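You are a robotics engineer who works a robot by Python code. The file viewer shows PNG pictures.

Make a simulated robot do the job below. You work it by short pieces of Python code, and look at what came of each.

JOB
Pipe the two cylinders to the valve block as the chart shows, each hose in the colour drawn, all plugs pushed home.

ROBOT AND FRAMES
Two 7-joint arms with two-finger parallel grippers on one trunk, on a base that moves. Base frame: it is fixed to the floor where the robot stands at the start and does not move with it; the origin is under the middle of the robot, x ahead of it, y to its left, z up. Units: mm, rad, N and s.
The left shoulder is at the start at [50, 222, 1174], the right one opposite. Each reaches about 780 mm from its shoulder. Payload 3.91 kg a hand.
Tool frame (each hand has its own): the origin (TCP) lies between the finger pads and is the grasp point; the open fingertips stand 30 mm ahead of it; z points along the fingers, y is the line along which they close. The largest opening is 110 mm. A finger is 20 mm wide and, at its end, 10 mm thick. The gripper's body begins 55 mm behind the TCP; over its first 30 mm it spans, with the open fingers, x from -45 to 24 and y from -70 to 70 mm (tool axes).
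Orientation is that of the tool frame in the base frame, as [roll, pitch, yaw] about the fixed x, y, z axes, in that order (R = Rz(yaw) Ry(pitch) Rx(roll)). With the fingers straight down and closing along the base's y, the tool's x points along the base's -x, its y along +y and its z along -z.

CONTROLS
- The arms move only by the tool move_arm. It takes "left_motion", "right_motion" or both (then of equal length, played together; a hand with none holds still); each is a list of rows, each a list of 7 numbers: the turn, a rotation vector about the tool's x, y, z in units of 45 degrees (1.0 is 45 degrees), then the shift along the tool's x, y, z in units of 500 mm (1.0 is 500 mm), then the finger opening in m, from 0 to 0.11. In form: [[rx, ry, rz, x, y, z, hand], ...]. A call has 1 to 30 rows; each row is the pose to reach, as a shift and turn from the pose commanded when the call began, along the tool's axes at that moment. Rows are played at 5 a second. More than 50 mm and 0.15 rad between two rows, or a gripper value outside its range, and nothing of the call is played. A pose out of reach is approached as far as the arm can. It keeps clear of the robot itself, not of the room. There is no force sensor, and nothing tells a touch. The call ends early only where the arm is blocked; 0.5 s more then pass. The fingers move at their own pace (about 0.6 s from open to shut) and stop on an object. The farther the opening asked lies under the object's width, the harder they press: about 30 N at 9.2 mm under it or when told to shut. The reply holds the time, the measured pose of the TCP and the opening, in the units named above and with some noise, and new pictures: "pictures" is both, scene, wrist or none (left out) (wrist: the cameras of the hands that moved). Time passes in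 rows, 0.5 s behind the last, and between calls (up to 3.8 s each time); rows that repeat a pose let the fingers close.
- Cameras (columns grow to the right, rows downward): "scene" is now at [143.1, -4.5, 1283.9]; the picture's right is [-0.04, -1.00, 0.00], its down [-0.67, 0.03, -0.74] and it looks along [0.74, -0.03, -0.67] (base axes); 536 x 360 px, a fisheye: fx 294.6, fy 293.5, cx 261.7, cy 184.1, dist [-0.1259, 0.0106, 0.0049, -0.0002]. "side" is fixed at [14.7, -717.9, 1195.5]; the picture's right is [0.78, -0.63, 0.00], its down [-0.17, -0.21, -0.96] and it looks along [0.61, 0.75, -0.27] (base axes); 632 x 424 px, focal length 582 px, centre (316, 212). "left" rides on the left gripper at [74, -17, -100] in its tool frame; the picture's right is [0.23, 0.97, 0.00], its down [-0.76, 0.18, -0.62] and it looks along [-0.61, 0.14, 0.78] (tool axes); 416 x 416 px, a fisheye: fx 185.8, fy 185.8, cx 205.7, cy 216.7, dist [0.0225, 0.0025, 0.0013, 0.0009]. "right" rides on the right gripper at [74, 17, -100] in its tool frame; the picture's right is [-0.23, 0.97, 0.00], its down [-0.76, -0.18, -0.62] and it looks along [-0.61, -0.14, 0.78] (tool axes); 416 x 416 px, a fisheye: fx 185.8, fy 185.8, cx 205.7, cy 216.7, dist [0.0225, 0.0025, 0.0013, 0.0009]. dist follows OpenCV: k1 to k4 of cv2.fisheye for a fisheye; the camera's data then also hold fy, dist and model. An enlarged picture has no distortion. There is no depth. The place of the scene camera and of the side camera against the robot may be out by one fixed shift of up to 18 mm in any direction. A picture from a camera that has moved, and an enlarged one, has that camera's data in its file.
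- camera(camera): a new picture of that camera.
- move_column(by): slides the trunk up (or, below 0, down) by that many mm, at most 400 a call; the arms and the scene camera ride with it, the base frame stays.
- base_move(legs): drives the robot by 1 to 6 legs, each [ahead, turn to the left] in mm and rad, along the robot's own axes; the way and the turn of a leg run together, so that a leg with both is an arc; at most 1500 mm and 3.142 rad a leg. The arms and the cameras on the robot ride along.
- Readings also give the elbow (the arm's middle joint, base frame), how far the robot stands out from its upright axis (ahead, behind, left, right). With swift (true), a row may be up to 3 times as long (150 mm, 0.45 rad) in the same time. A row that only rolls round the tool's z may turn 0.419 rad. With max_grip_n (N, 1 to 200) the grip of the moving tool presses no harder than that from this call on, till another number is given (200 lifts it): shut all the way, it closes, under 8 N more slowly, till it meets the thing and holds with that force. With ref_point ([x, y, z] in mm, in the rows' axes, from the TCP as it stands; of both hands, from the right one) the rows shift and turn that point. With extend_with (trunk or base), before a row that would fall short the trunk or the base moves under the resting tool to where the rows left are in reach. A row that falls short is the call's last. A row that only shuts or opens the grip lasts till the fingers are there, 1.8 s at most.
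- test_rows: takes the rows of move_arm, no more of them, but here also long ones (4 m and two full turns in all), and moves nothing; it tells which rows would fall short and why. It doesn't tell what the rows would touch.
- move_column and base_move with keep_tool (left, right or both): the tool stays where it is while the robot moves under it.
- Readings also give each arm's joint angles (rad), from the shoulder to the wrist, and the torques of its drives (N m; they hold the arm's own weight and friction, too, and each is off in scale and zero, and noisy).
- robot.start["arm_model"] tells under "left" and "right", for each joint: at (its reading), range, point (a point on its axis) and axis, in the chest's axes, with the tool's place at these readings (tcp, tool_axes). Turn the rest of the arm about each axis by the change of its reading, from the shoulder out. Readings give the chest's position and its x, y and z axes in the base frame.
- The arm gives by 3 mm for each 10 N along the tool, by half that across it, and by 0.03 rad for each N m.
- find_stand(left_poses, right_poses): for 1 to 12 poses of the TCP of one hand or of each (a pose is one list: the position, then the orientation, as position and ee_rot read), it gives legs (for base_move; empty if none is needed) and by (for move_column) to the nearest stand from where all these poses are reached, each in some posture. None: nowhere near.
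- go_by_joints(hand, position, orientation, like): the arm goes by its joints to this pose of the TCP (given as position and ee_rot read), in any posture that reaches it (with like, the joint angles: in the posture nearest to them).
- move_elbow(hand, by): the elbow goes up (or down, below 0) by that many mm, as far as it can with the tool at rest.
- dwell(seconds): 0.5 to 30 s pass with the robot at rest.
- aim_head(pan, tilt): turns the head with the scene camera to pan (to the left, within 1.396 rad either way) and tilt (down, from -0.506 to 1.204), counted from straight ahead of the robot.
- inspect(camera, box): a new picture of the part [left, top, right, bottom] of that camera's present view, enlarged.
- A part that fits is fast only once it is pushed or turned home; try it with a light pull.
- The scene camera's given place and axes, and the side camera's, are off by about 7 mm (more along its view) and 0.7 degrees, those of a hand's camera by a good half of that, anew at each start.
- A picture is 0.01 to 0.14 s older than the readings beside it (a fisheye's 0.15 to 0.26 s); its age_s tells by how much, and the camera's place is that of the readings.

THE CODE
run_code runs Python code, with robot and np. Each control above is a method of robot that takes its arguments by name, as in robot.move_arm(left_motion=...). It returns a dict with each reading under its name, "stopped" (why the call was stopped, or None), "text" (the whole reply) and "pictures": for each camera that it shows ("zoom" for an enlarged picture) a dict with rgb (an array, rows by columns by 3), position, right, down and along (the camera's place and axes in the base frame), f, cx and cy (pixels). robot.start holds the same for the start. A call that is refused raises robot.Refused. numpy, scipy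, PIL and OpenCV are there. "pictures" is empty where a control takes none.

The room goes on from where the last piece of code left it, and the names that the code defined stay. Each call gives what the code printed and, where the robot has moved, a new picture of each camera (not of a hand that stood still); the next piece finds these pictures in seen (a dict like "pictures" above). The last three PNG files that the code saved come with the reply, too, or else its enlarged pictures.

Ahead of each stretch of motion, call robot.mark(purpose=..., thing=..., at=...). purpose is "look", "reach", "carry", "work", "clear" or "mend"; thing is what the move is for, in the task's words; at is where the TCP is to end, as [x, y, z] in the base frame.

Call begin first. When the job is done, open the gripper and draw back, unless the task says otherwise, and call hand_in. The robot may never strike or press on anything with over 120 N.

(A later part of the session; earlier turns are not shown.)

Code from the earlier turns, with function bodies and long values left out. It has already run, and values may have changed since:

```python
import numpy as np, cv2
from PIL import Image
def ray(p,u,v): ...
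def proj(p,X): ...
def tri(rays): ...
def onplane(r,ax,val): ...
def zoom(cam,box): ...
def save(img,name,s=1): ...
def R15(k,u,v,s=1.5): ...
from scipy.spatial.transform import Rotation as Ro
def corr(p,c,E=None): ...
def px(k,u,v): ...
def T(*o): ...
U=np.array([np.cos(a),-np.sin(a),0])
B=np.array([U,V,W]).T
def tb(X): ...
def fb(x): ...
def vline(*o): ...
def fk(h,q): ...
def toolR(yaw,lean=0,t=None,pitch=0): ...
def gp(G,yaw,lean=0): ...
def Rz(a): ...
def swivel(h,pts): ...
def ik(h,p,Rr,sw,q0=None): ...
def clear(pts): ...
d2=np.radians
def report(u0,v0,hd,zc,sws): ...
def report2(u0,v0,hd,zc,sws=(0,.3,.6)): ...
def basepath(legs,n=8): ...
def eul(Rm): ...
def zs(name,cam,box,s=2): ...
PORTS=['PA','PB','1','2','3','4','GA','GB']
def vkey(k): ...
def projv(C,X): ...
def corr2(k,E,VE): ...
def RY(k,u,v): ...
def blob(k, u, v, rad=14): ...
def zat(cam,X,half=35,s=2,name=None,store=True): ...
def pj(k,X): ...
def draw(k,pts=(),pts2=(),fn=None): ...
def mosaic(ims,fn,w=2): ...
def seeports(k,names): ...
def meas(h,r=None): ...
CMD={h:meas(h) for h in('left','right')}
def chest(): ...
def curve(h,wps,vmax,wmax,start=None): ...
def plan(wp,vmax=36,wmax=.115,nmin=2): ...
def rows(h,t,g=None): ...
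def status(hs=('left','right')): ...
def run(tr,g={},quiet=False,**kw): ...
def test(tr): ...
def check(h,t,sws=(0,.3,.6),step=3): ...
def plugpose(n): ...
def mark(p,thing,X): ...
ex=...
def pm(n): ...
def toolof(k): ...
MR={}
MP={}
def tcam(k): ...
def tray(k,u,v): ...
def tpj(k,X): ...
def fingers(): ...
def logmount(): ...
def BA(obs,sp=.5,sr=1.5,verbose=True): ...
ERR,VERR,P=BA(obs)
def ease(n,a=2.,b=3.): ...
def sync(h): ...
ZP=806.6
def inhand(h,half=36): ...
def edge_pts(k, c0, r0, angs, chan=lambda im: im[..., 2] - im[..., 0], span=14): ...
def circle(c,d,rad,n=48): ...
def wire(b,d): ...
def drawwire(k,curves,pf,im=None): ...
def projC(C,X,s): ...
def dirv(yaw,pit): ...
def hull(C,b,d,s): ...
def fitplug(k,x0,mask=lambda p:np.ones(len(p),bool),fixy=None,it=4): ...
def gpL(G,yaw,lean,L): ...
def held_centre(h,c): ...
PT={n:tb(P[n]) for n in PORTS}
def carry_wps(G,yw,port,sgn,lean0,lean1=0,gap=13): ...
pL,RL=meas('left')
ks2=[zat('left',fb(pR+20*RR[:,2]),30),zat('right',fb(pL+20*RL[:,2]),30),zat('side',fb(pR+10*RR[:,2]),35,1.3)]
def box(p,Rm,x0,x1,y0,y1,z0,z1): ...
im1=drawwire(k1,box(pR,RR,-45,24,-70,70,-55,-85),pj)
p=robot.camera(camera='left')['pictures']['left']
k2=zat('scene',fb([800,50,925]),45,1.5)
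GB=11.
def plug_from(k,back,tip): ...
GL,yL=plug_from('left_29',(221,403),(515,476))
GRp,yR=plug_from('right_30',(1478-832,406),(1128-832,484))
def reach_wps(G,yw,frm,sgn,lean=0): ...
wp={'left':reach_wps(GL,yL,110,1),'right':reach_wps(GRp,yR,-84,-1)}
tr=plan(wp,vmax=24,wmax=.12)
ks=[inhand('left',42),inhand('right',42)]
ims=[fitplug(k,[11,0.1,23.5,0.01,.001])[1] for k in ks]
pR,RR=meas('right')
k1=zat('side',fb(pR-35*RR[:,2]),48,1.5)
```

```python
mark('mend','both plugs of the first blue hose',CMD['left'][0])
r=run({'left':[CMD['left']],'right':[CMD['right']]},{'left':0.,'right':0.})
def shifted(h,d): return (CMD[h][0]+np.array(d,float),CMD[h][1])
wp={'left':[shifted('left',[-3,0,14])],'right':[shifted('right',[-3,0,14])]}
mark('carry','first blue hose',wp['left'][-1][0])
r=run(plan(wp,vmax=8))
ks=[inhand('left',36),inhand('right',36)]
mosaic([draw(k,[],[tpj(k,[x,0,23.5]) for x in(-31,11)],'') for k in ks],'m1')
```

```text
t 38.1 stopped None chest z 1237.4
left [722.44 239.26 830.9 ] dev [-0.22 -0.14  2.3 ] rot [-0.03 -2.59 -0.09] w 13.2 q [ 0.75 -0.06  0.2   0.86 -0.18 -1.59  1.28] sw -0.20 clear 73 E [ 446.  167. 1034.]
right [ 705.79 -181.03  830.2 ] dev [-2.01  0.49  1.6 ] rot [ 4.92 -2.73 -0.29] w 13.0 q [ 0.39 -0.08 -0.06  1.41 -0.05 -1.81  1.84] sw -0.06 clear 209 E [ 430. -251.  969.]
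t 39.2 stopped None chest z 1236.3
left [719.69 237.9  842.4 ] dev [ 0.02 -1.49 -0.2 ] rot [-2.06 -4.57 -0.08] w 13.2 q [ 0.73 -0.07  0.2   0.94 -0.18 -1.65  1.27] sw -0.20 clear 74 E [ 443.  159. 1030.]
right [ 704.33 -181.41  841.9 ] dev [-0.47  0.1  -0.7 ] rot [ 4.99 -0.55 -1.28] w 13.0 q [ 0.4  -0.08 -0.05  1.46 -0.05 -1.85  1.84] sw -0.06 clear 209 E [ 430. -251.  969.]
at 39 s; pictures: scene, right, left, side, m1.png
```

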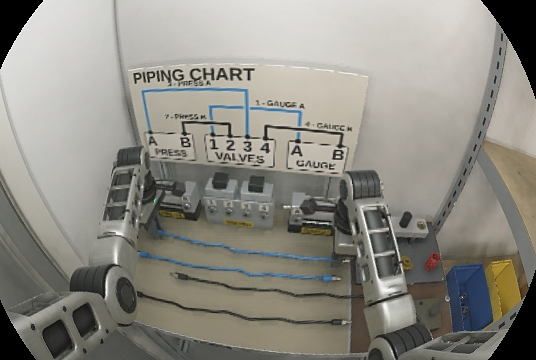

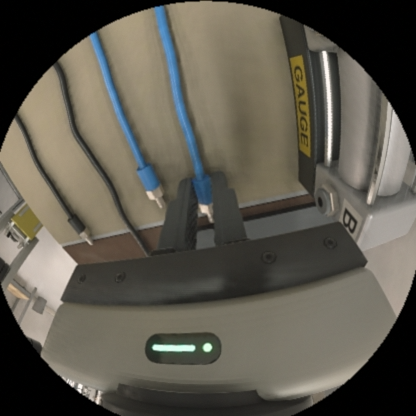

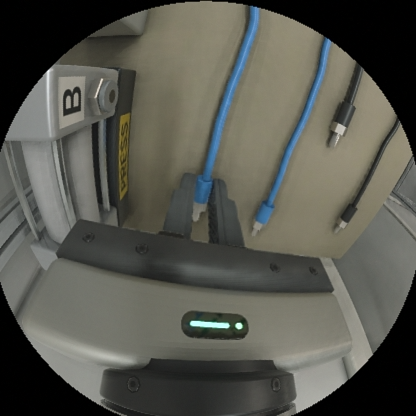

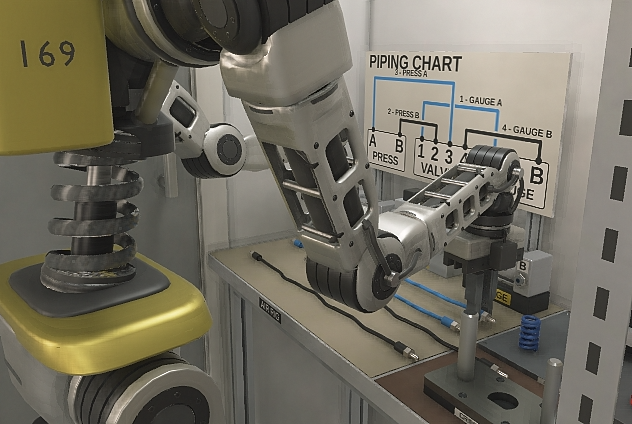

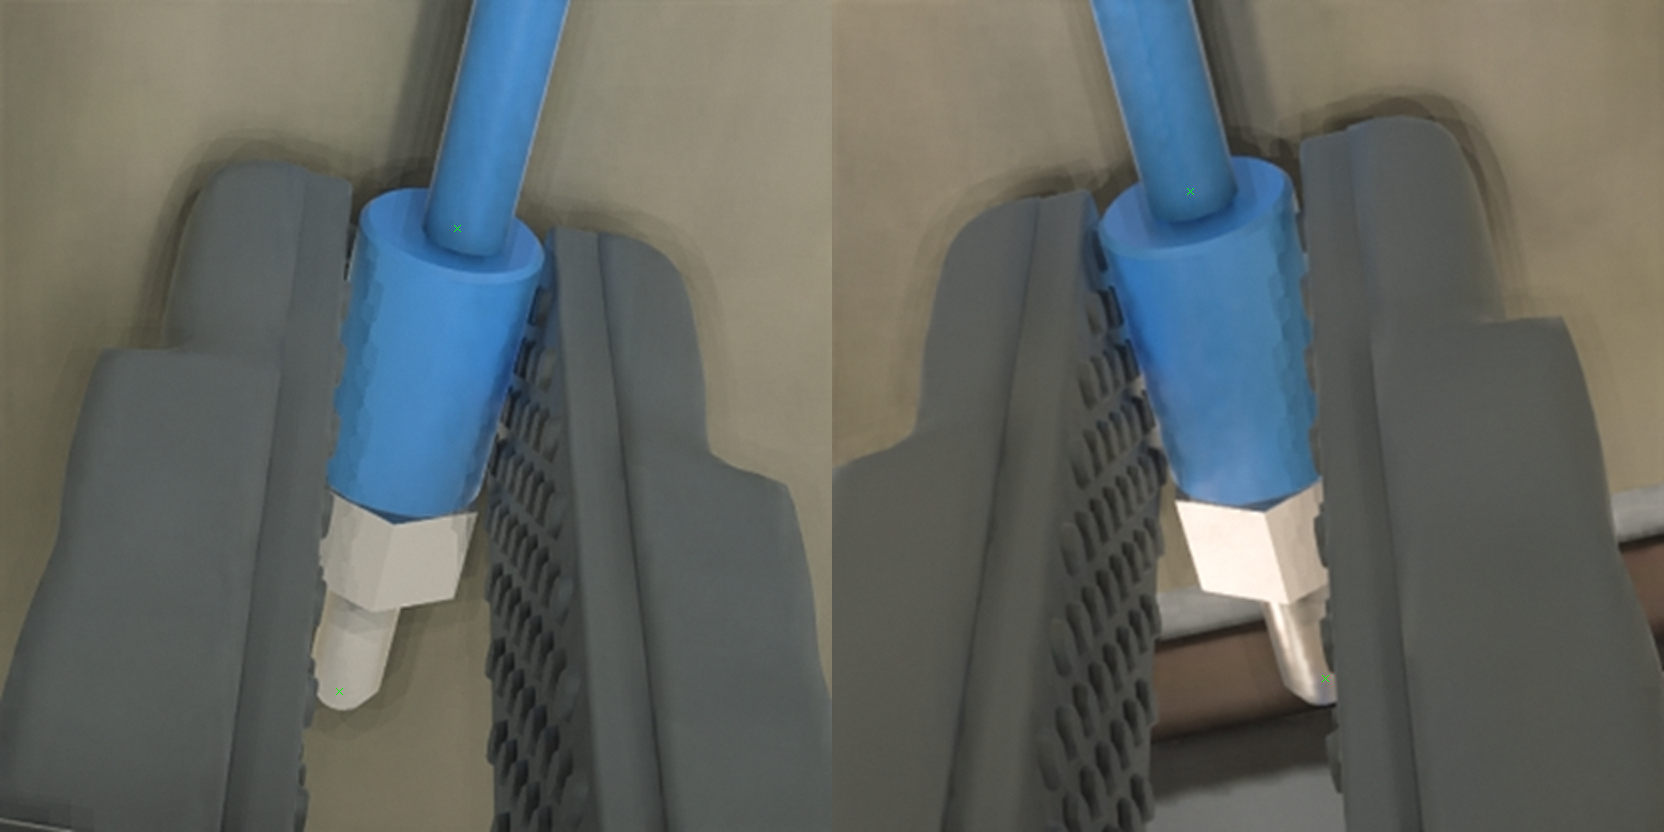

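```python
def front(port,gap,lean=0,L=24,tipx=31.5):
    return gpL(PT[port]+[-gap-tipx,0,0],0,d2(lean),L)
def carry_wps(G,yw,port,sgn,lean0,lean1=0,gap=10):
    e=PT[port]
    return [gp([G[0]-12,G[1]-sgn*12,838],yw*.9,d2(lean0)),gp([700,(G[1]+e[1])/2,855],yw/2,d2((lean0+lean1)/2)),gp([716,e[1]+sgn*6,856],yw*.1,d2(lean1)),front(port,gap,lean1)]
wp={'left':carry_wps(GL,yL,'1',1,-5),'right':carry_wps(GRp,yR,'GA',-1,6)}
tr=plan(wp,vmax=22,wmax=.105);check('left',tr['left'],(0,.3));check('right',tr['right'],(0,.3));test(tr)
mark('carry','first blue hose to valve port 1 and GAUGE A',wp['left'][-1][0])
r=run(tr)
ks=[inhand('left',36),inhand('right',36),zat('right',P['1']-15*U,30),zat('left',P['GA']-15*U,30)]
mosaic([draw(k,[pj(k,P[n]) for n in PORTS],[tpj(k,[x,0,23.5]) for x in(-31,11)],'') for k in ks],'m1');print(ks)
```

```text
left sw 0  0.28/84 0.21/104 0.16/115 0.16/130 0.20/140 0.24/141
left sw 0.3  0.31/52 0.24/58 0.20/69 0.19/87 0.22/104 0.28/113
right sw 0  0.15/208 0.11/209 0.09/210 0.09/211 0.13/212 0.17/212
right sw 0.3  0.18/167 0.14/176 0.12/187 0.12/196 0.15/202 0.20/204
18 rows: every row is in reach
t 43.3 stopped None chest z 1235.0
left [737.92 111.69 881.8 ] dev [0.45 1.98 2.24] rot [ 3.59 -3.   -0.16] w 13.2 q [ 0.78 -0.12 -0.26  0.97  0.09 -1.75  0.11] sw 0.10 clear 132 E [ 453.  139. 1041.]
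right [736.12 -83.47 878.8 ] dev [-0.95  0.27 -0.82] rot [ 1.59 -0.   -3.16] w 13.0 q [ 0.71 -0.01 -0.5   1.18  0.33 -1.8   0.65] sw 0.33 clear 203 E [ 505. -253. 1019.]
['left_43', 'right_44', 'right_45', 'left_46']
at 43 s; pictures: scene, right, left, side, m1.png
```

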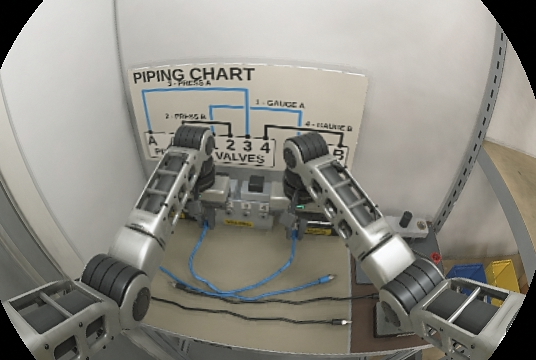

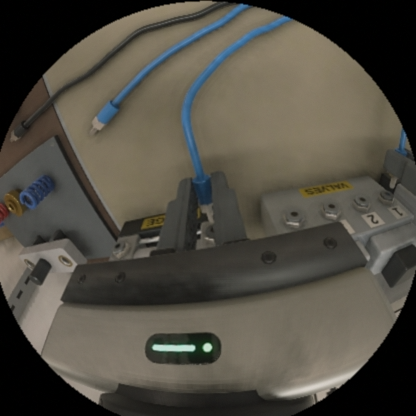

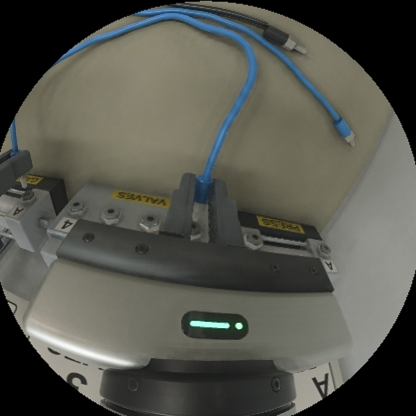

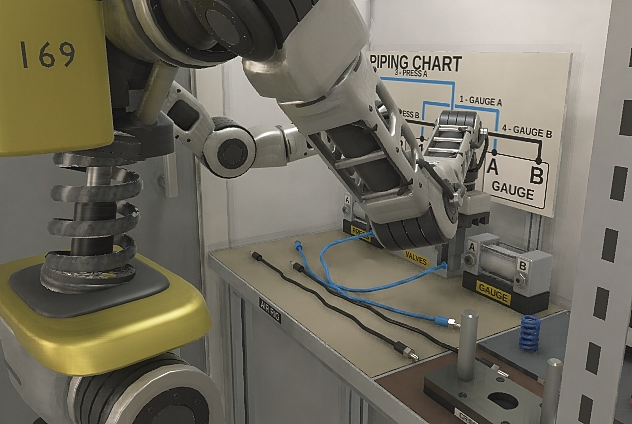

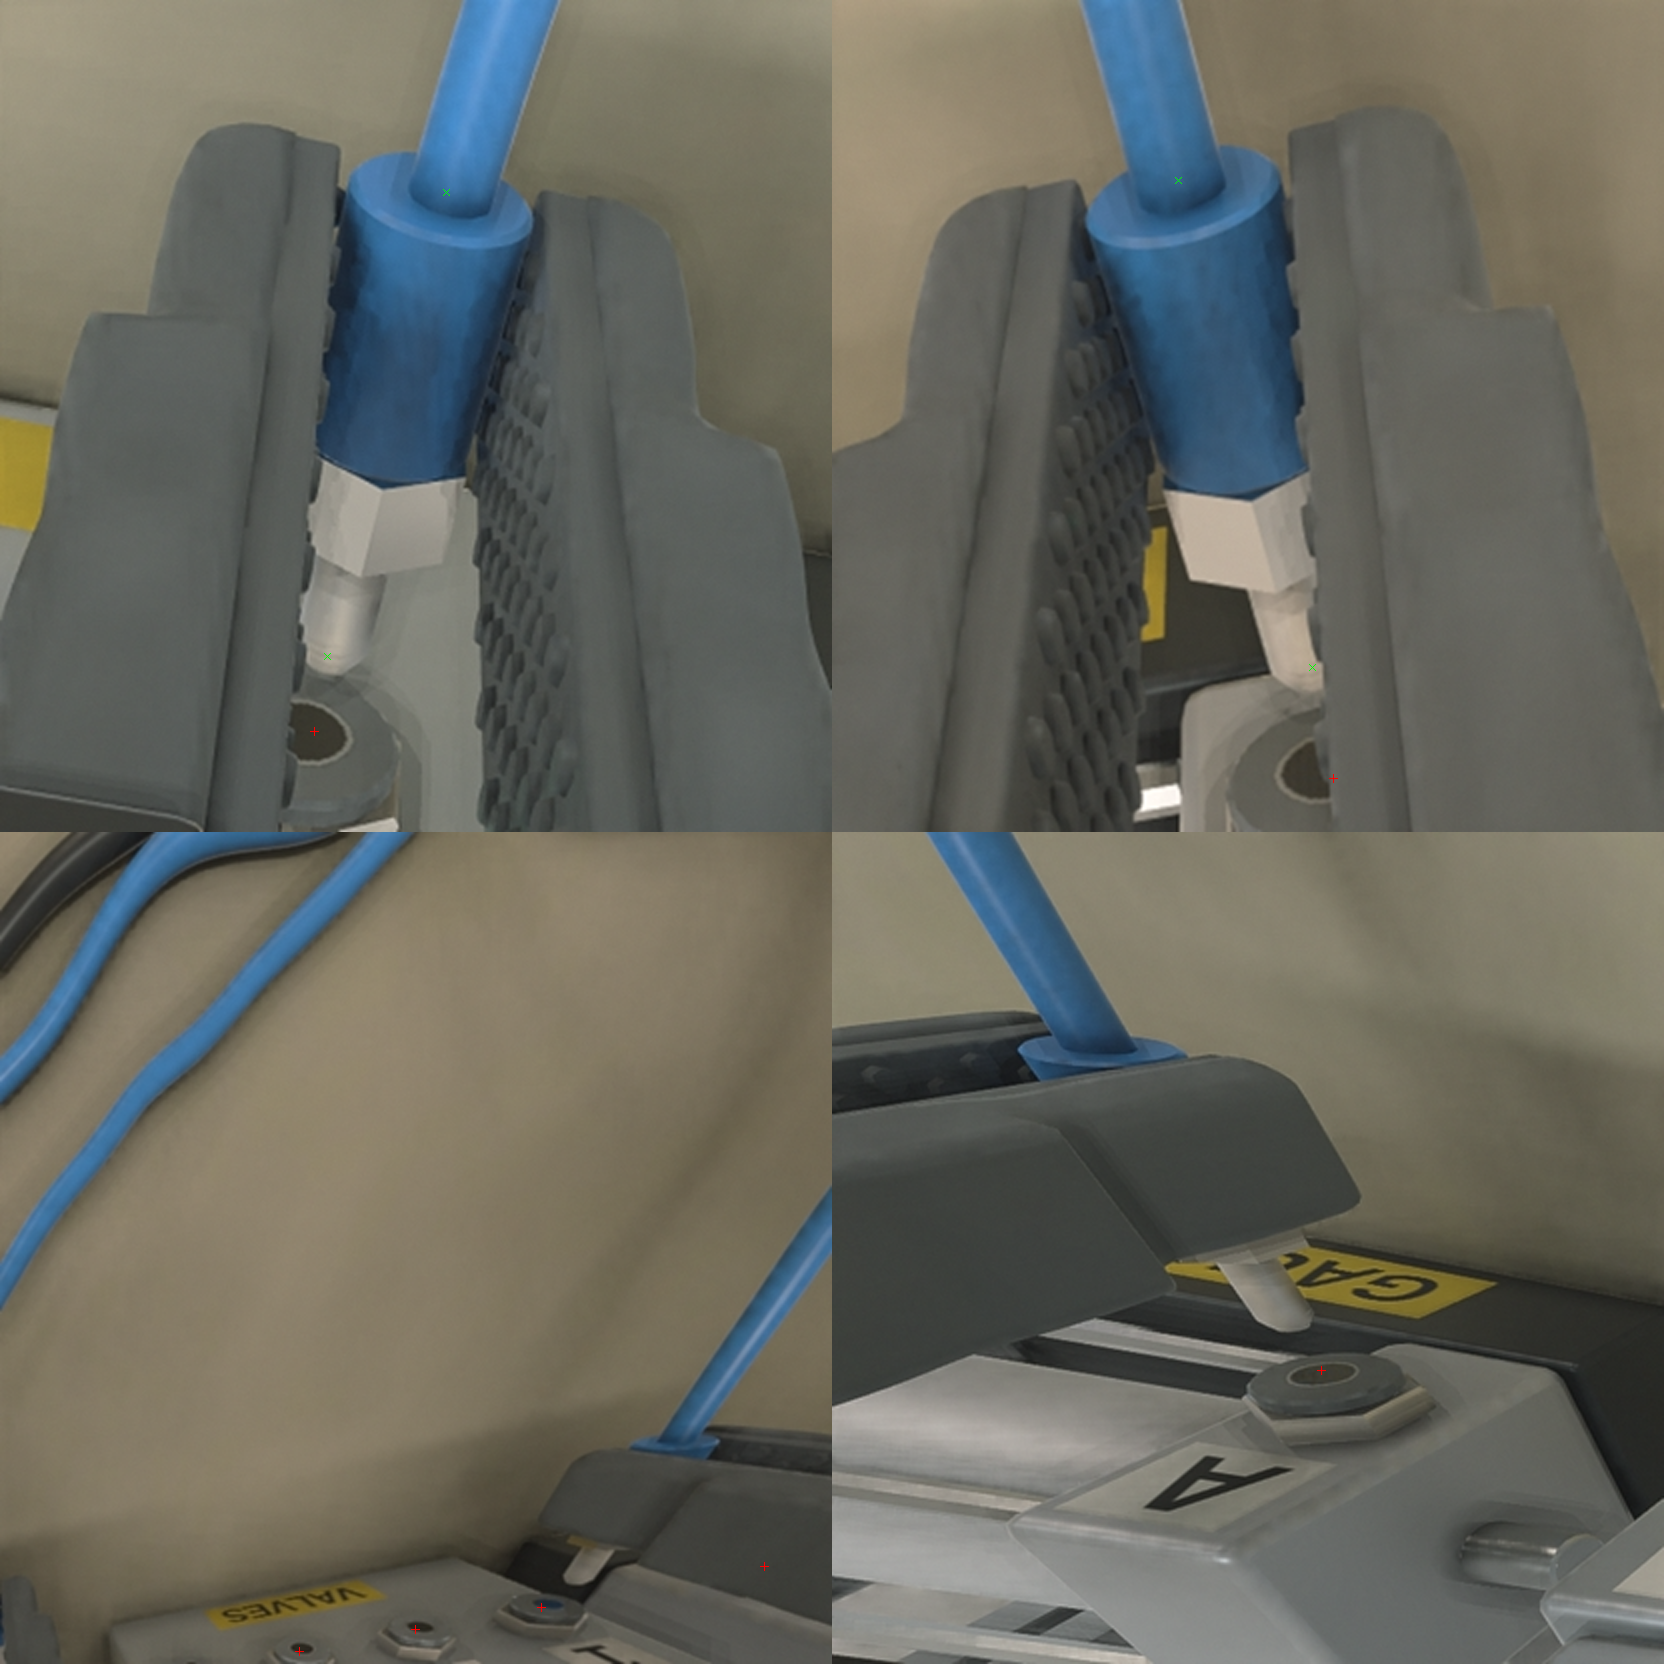

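```python
kA=zat('left',P['1']-8*U,16);kB=zat('right',P['1']-8*U,10);kC=zat('right',P['GA']-8*U,16);kD=zat('left',P['GA']-8*U,10)
RH=3.2
def portwire(n): return [circle(P[n],U,RH),circle(P[n],U,8.)]
def tipwire(h,tip=None):
    p,Rm=meas(h);t=p+Rm@np.array([-31.5,0,24]) if tip is None else tip;d=-Rm[:,0]
    return [circle(fb(t-2.5*d),fb(d),3),circle(fb(t),fb(d),1.7),circle(fb(t-14*d),fb(d),3)]
mosaic([drawwire(kA,portwire('1')+tipwire('left'),pj),drawwire(kB,portwire('1')+tipwire('left'),pj),drawwire(kC,portwire('GA')+tipwire('right'),pj),drawwire(kD,portwire('GA')+tipwire('right'),pj)],'m1');print(kA,kB,kC,kD)
```

```text
left_47 right_48 right_49 left_50
at 43 s; pictures: m1.png
```

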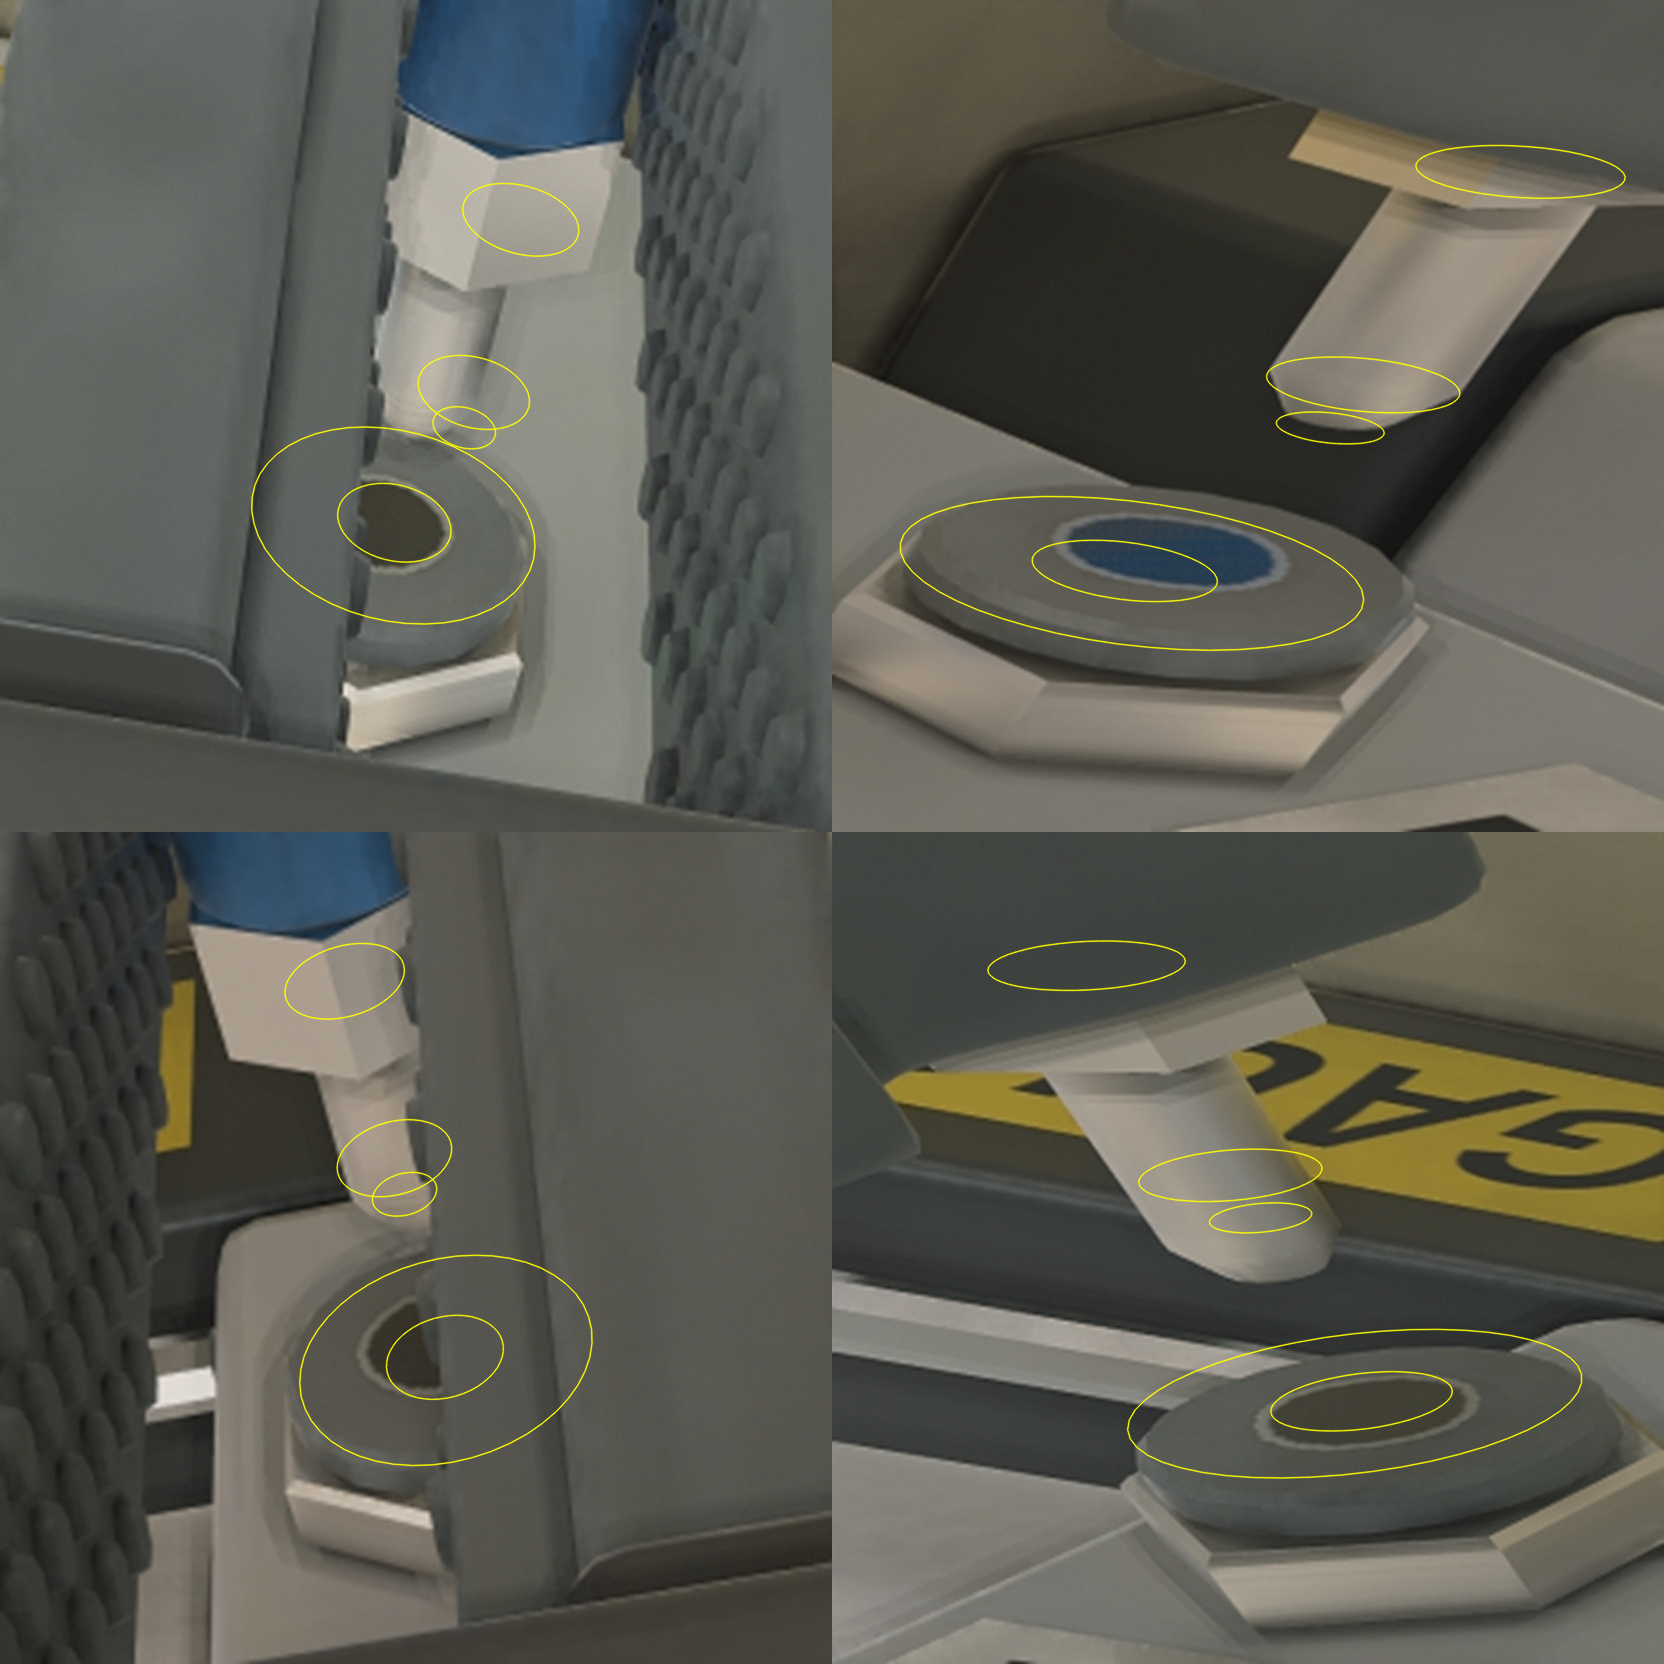

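```python
def rel(port,*views):
    rays=[]
    for k,pp,tp in views:
        o,dp=RY(k,*pp);_,dt=RY(k,*tp);want=P[port]-o;want/=np.linalg.norm(want)
        ax=np.cross(dp,want);rays.append((o,Ro.from_rotvec(ax).apply(dt)))
    X,e=tri(rays);d=tb(X-P[port]);print(port,'tip - port',d,np.round(e,2));return d
def toolcam(h):
    pp=robot.camera(camera=h)['pictures'][h];A=np.array([pp['right'],pp['down'],pp['along']]).T;u,_,vt=np.linalg.svd(A);Rt=u@vt@MR[h].T
    return tb(pp['position']-Rt@MP[h]),B.T@Rt
dL=rel('1',(kA,(388,525),(416,415)),(kB,(338,551),(508,414)))
dR=rel('GA',(kC,(426,514),(414,378)),(kD,(538,577),(446,435)))
for h,n,d in(('left','1',dL),('right','GA',dR)):
    p,Rm=toolcam(h);print(h,'cam-derived tcp',p,'dev',p-CMD[h][0],1000*Ro.from_matrix(Rm@CMD[h][1].T).as_rotvec(),'tip in tool',Rm.T@(PT[n]+d-p))
```

```text
1 tip - port [-10.    -0.34   2.65] [0.2 0.2]
GA tip - port [-9.74  1.42  0.62] [0.23 0.23]
left cam-derived tcp [739.07 109.05 879.88] dev [ 1.59 -0.66  0.32] [ 2.47 -0.11  1.74] tip in tool [-29.9    0.21  21.68]
right cam-derived tcp [735.38 -82.77 879.57] dev [-1.69  0.97 -0.05] [ 2.4   0.15 -4.49] tip in tool [-33.45   0.54  23.32]
at 43 s; pictures: none, as the robot has not moved
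```

```python
def nudge(ds,vmax=4,g={},nmin=3,**kw):
    return run(plan({h:[shifted(h,d)] for h,d in ds.items()},vmax=vmax,nmin=nmin),g,**kw)
mark('carry','first blue hose to valve port 1 and GAUGE A',CMD['left'][0]+[7,.3,-2.6])
r=nudge({'left':[7,.3,-2.5],'right':[6.7,-1.4,-.6]})
def look(pairs,fn='m1'):
    ks=[];ims=[]
    for cam,n in pairs:
        d=np.linalg.norm(robot.camera(camera=cam)['pictures'][cam]['position']-P[n]);half={'scene':9,'side':9}.get(cam,16 if d<200 else 10)
        k=zat(cam,P[n]-6*U,half,{'scene':1.55,'side':1.3}.get(cam,2));ks.append(k);ims.append(drawwire(k,[circle(P[n],U,RH)],pj));print(k,n,pj(k,P[n]))
    mosaic(ims,fn);return ks
ks=look([('left','1'),('right','1'),('right','GA'),('left','GA')])
```

```text
t 44.5 stopped None chest z 1235.0
left [743.57 111.7  877.1 ] dev [-0.91  1.68  0.04] rot [ 1.59 -1.   -0.16] w 13.2 q [ 0.8  -0.12 -0.25  0.91  0.1  -1.72  0.1 ] sw 0.10 clear 132 E [ 458.  136. 1043.]
right [744.45 -85.54 879.6 ] dev [ 0.68 -0.4   0.58] rot [ 1.59 -1.   -5.16] w 13.0 q [ 0.73 -0.01 -0.5   1.13  0.33 -1.78  0.64] sw 0.34 clear 203 E [ 510. -248. 1029.]
left_51 1 [388.5  505.97]
right_52 1 [295.48 531.94]
right_53 GA [437.59 506.68]
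left_54 GA [530.23 522.18]
at 45 s; pictures: scene, right, left, side, m1.png
```

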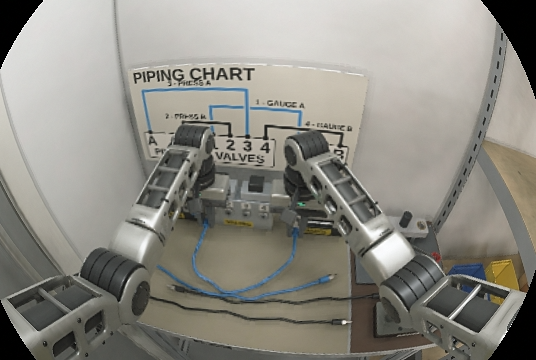

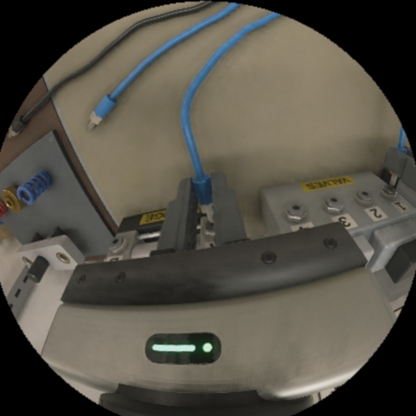

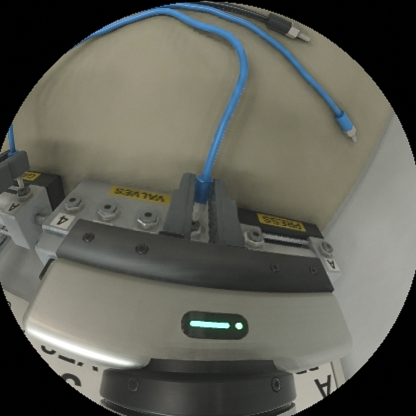

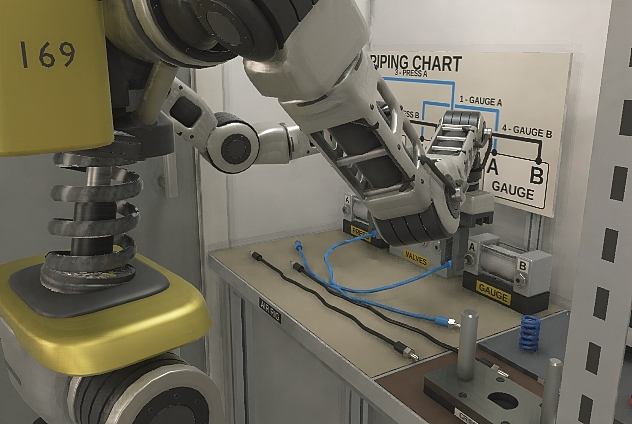

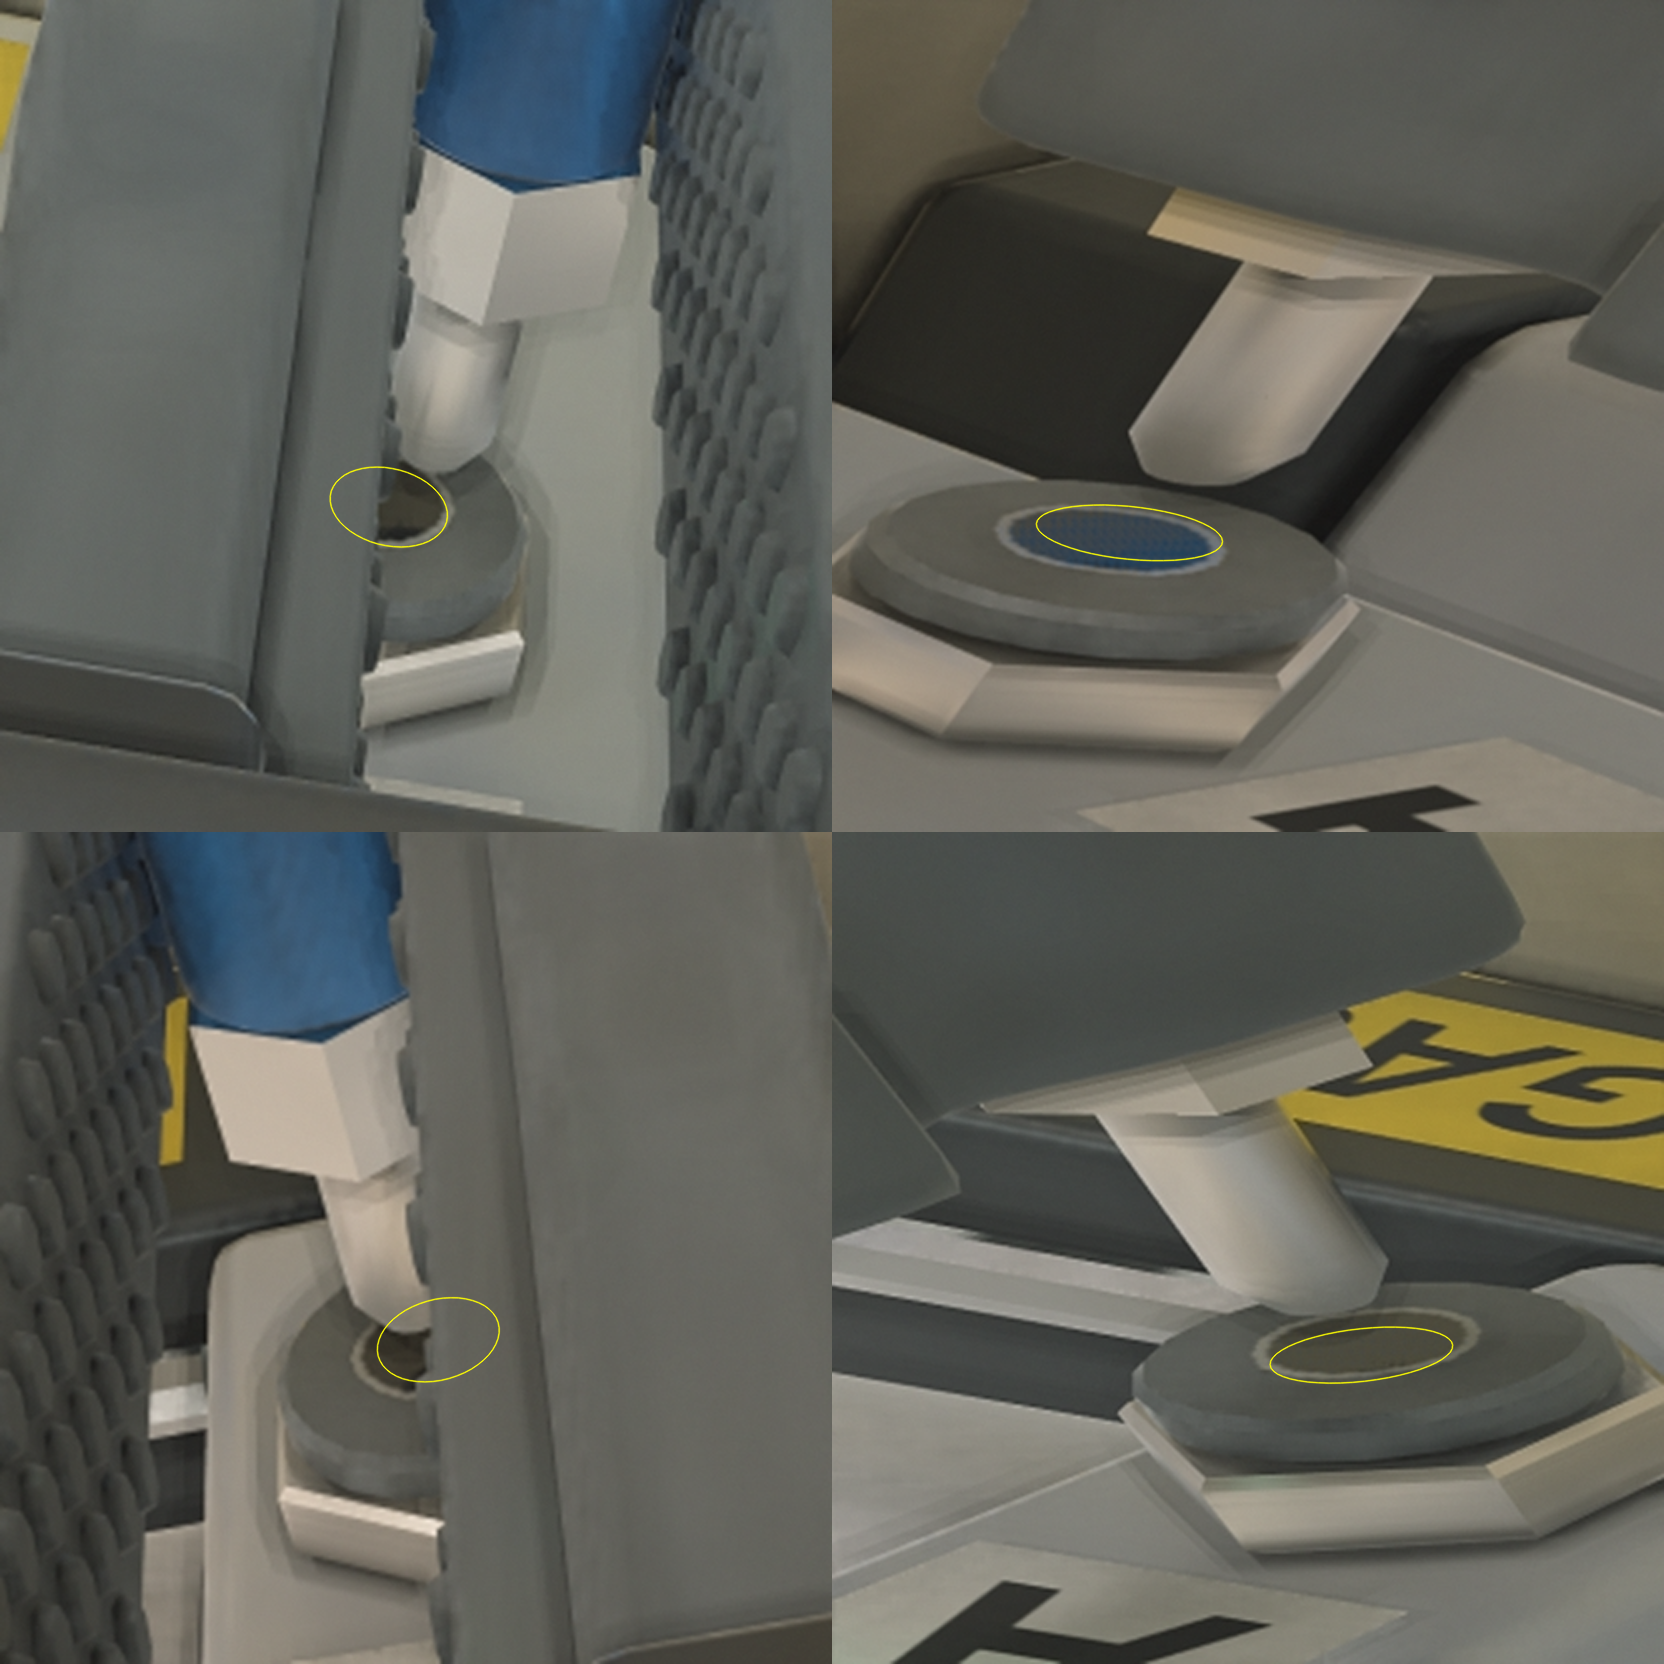

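```python
dL=rel('1',(ks[0],(387,501),(434,451)),(ks[1],(281,541),(368,470)))
dR=rel('GA',(ks[2],(420,513),(414,478)),(ks[3],(535,511),(494,468)))
def tipreport(h,n,d):
    p,Rm=toolcam(h);p2,R2=meas(h);print(h,'cam dev',p-CMD[h][0],'tip in tool (cam)',Rm.T@(PT[n]+d-p),'(reading)',R2.T@(PT[n]+d-p2),'(cmd)',CMD[h][1].T@(PT[n]+d-CMD[h][0]))
tipreport('left','1',dL);tipreport('right','GA',dR)
```

```text
1 tip - port [-4.05  1.77  0.1 ] [0.02 0.02]
GA tip - port [-3.02  0.28  0.65] [0.09 0.09]
left cam dev [0.12 1.21 0.31] tip in tool (cam) [-30.35   0.17  21.66] (reading) [-31.33  -0.24  21.47] (cmd) [-30.45   1.47  21.4 ]
right cam dev [ 1.02  0.84 -0.66] tip in tool (cam) [-30.77   0.95  22.07] (reading) [-31.06   2.2   23.37] (cmd) [-31.78   1.68  22.75]
at 45 s; pictures: none, as the robot has not moved
```

```python
def steps(ds,g={},**kw):
    tr={h:[(CMD[h][0]+np.array(d,float),CMD[h][1]) for d in l] for h,l in ds.items()};return run(tr,g,**kw)
mark('work','plugs of the first blue hose into valve port 1 and GAUGE A',CMD['left'][0]+[8,-1.7,0])
r=steps({'left':[[.7,-1.2,0],[1.8,-1.7,-.1],[3.5,-1.7,-.1],[5.5,-1.7,-.1],[7.2,-1.7,-.1],[8,-1.7,-.1]],'right':[[.5,-.2,-.4],[1.4,-.3,-.6],[2.8,-.3,-.6],[4.6,-.3,-.6],[6.2,-.3,-.6],[7,-.3,-.6]]})
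ks=look([('left','1'),('right','1'),('right','GA'),('left','GA')])
for h in('left','right'): print(h,toolcam(h)[0]-CMD[h][0],r[h+'_joint torques'])
```

```text
t 46.1 stopped None chest z 1235.0
left [751.87 109.02 878.7 ] dev [-0.61  0.7   1.74] rot [3.59 1.01 3.83] w 13.2 q [ 0.84 -0.13 -0.25  0.84  0.09 -1.68  0.11] sw 0.10 clear 134 E [ 466.  138. 1055.]
right [750.02 -85.75 878.8 ] dev [-0.75 -0.31  0.38] rot [ 1.59  1.   -1.17] w 13.0 q [ 0.75 -0.01 -0.5   1.09  0.33 -1.77  0.62] sw 0.34 clear 204 E [ 514. -247. 1028.]
left_55 1 [401.21 506.13]
right_56 1 [322.67 536.06]
right_57 GA [441.85 515.66]
left_58 GA [533.41 524.94]
left [-0.3   0.86  0.5 ] [14.35, -4.16, -0.02, 6.25, 0.19, 1.11, -0.03]
right [-0.85 -0.26 -0.19] [14.1, -0.63, 2.06, 4.66, -0.28, 0.36, -0.03]
at 46 s; pictures: scene, right, left, side, m1.png
```

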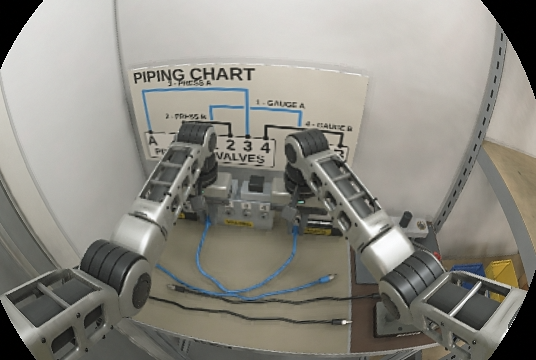

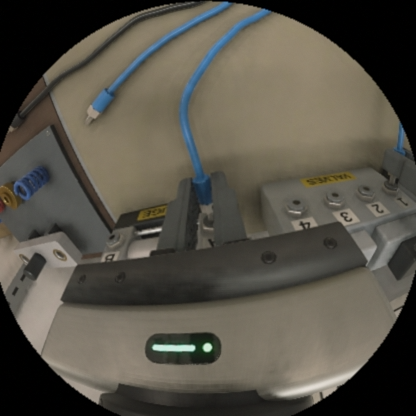

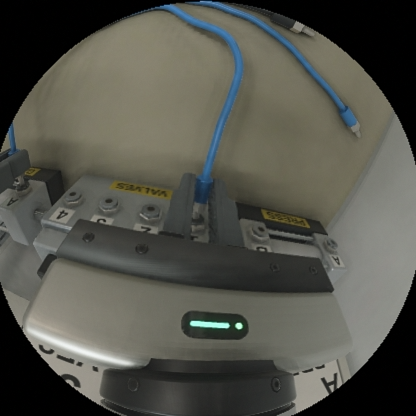

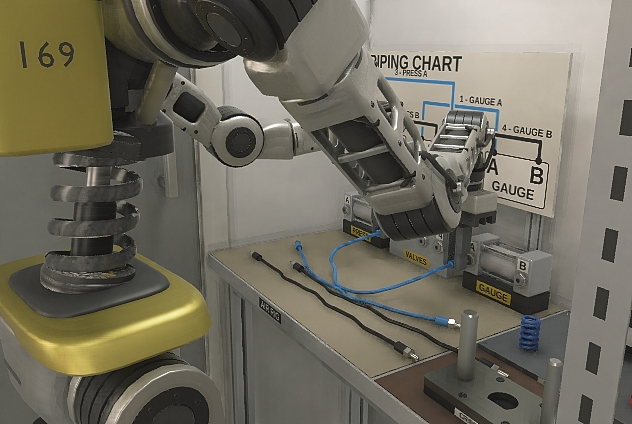

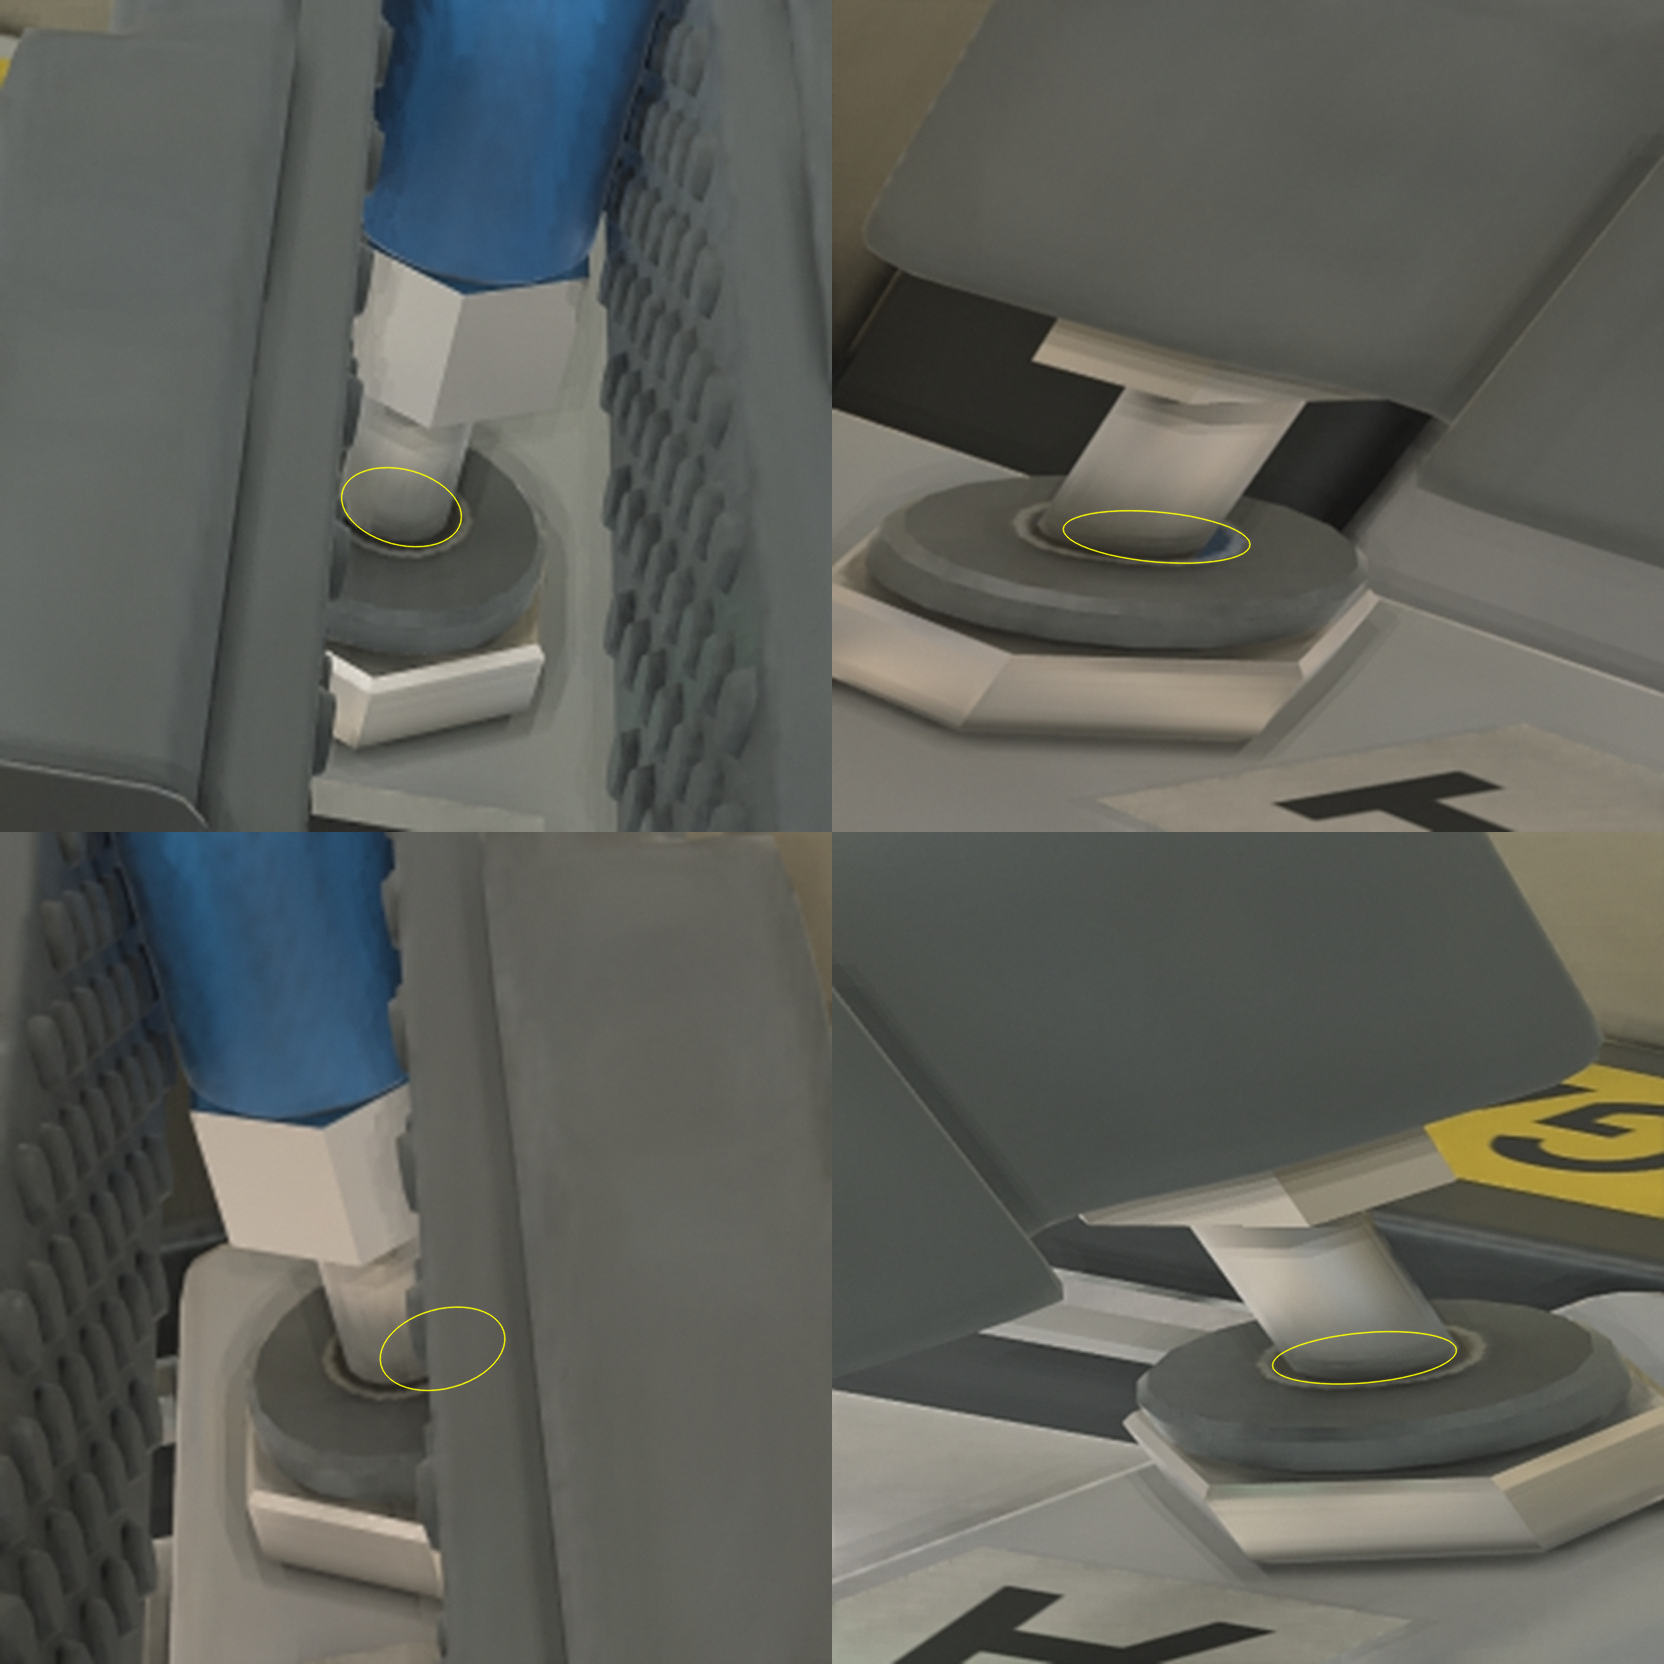

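```python
mark('work','plugs of the first blue hose into valve port 1 and GAUGE A',CMD['left'][0]+[12,0,0])
l=[[x,0,0] for x in(1.5,4,6.5,9,11,12)]
r=steps({'left':l,'right':l})
ks=look([('left','1'),('right','1'),('right','GA'),('left','GA')])
for h in('left','right'): print(h,toolcam(h)[0]-CMD[h][0],r[h+'_joint torques'])
```

```text
t 47.7 stopped None chest z 1235.3
left [759.43 108.96 879.1 ] dev [-5.04  0.65  2.14] rot [ 3.58 10.    1.82] w 13.2 q [ 0.91 -0.15 -0.24  0.71  0.1  -1.64  0.1 ] sw 0.11 clear 135 E [ 475.  138. 1072.]
right [756.38 -83.43 879.8 ] dev [-6.39  2.01  1.38] rot [ 0.6  17.   -1.17] w 13.0 q [ 0.79 -0.03 -0.49  1.01  0.34 -1.75  0.61] sw 0.34 clear 205 E [ 521. -243. 1039.]
left_59 1 [400.74 514.34]
right_60 1 [298.18 543.63]
right_61 GA [449.78 514.61]
left_62 GA [514.13 531.92]
left [-3.31  1.    0.03] [16.25, -3.52, 0.07, 7.35, -0.06, 2.62, 0.01]
right [-6.22  0.59 -0.63] [17.81, 0.52, 2.92, 6.57, -1.45, 2.23, 0.01]
at 48 s; pictures: scene, right, left, side, m1.png
```

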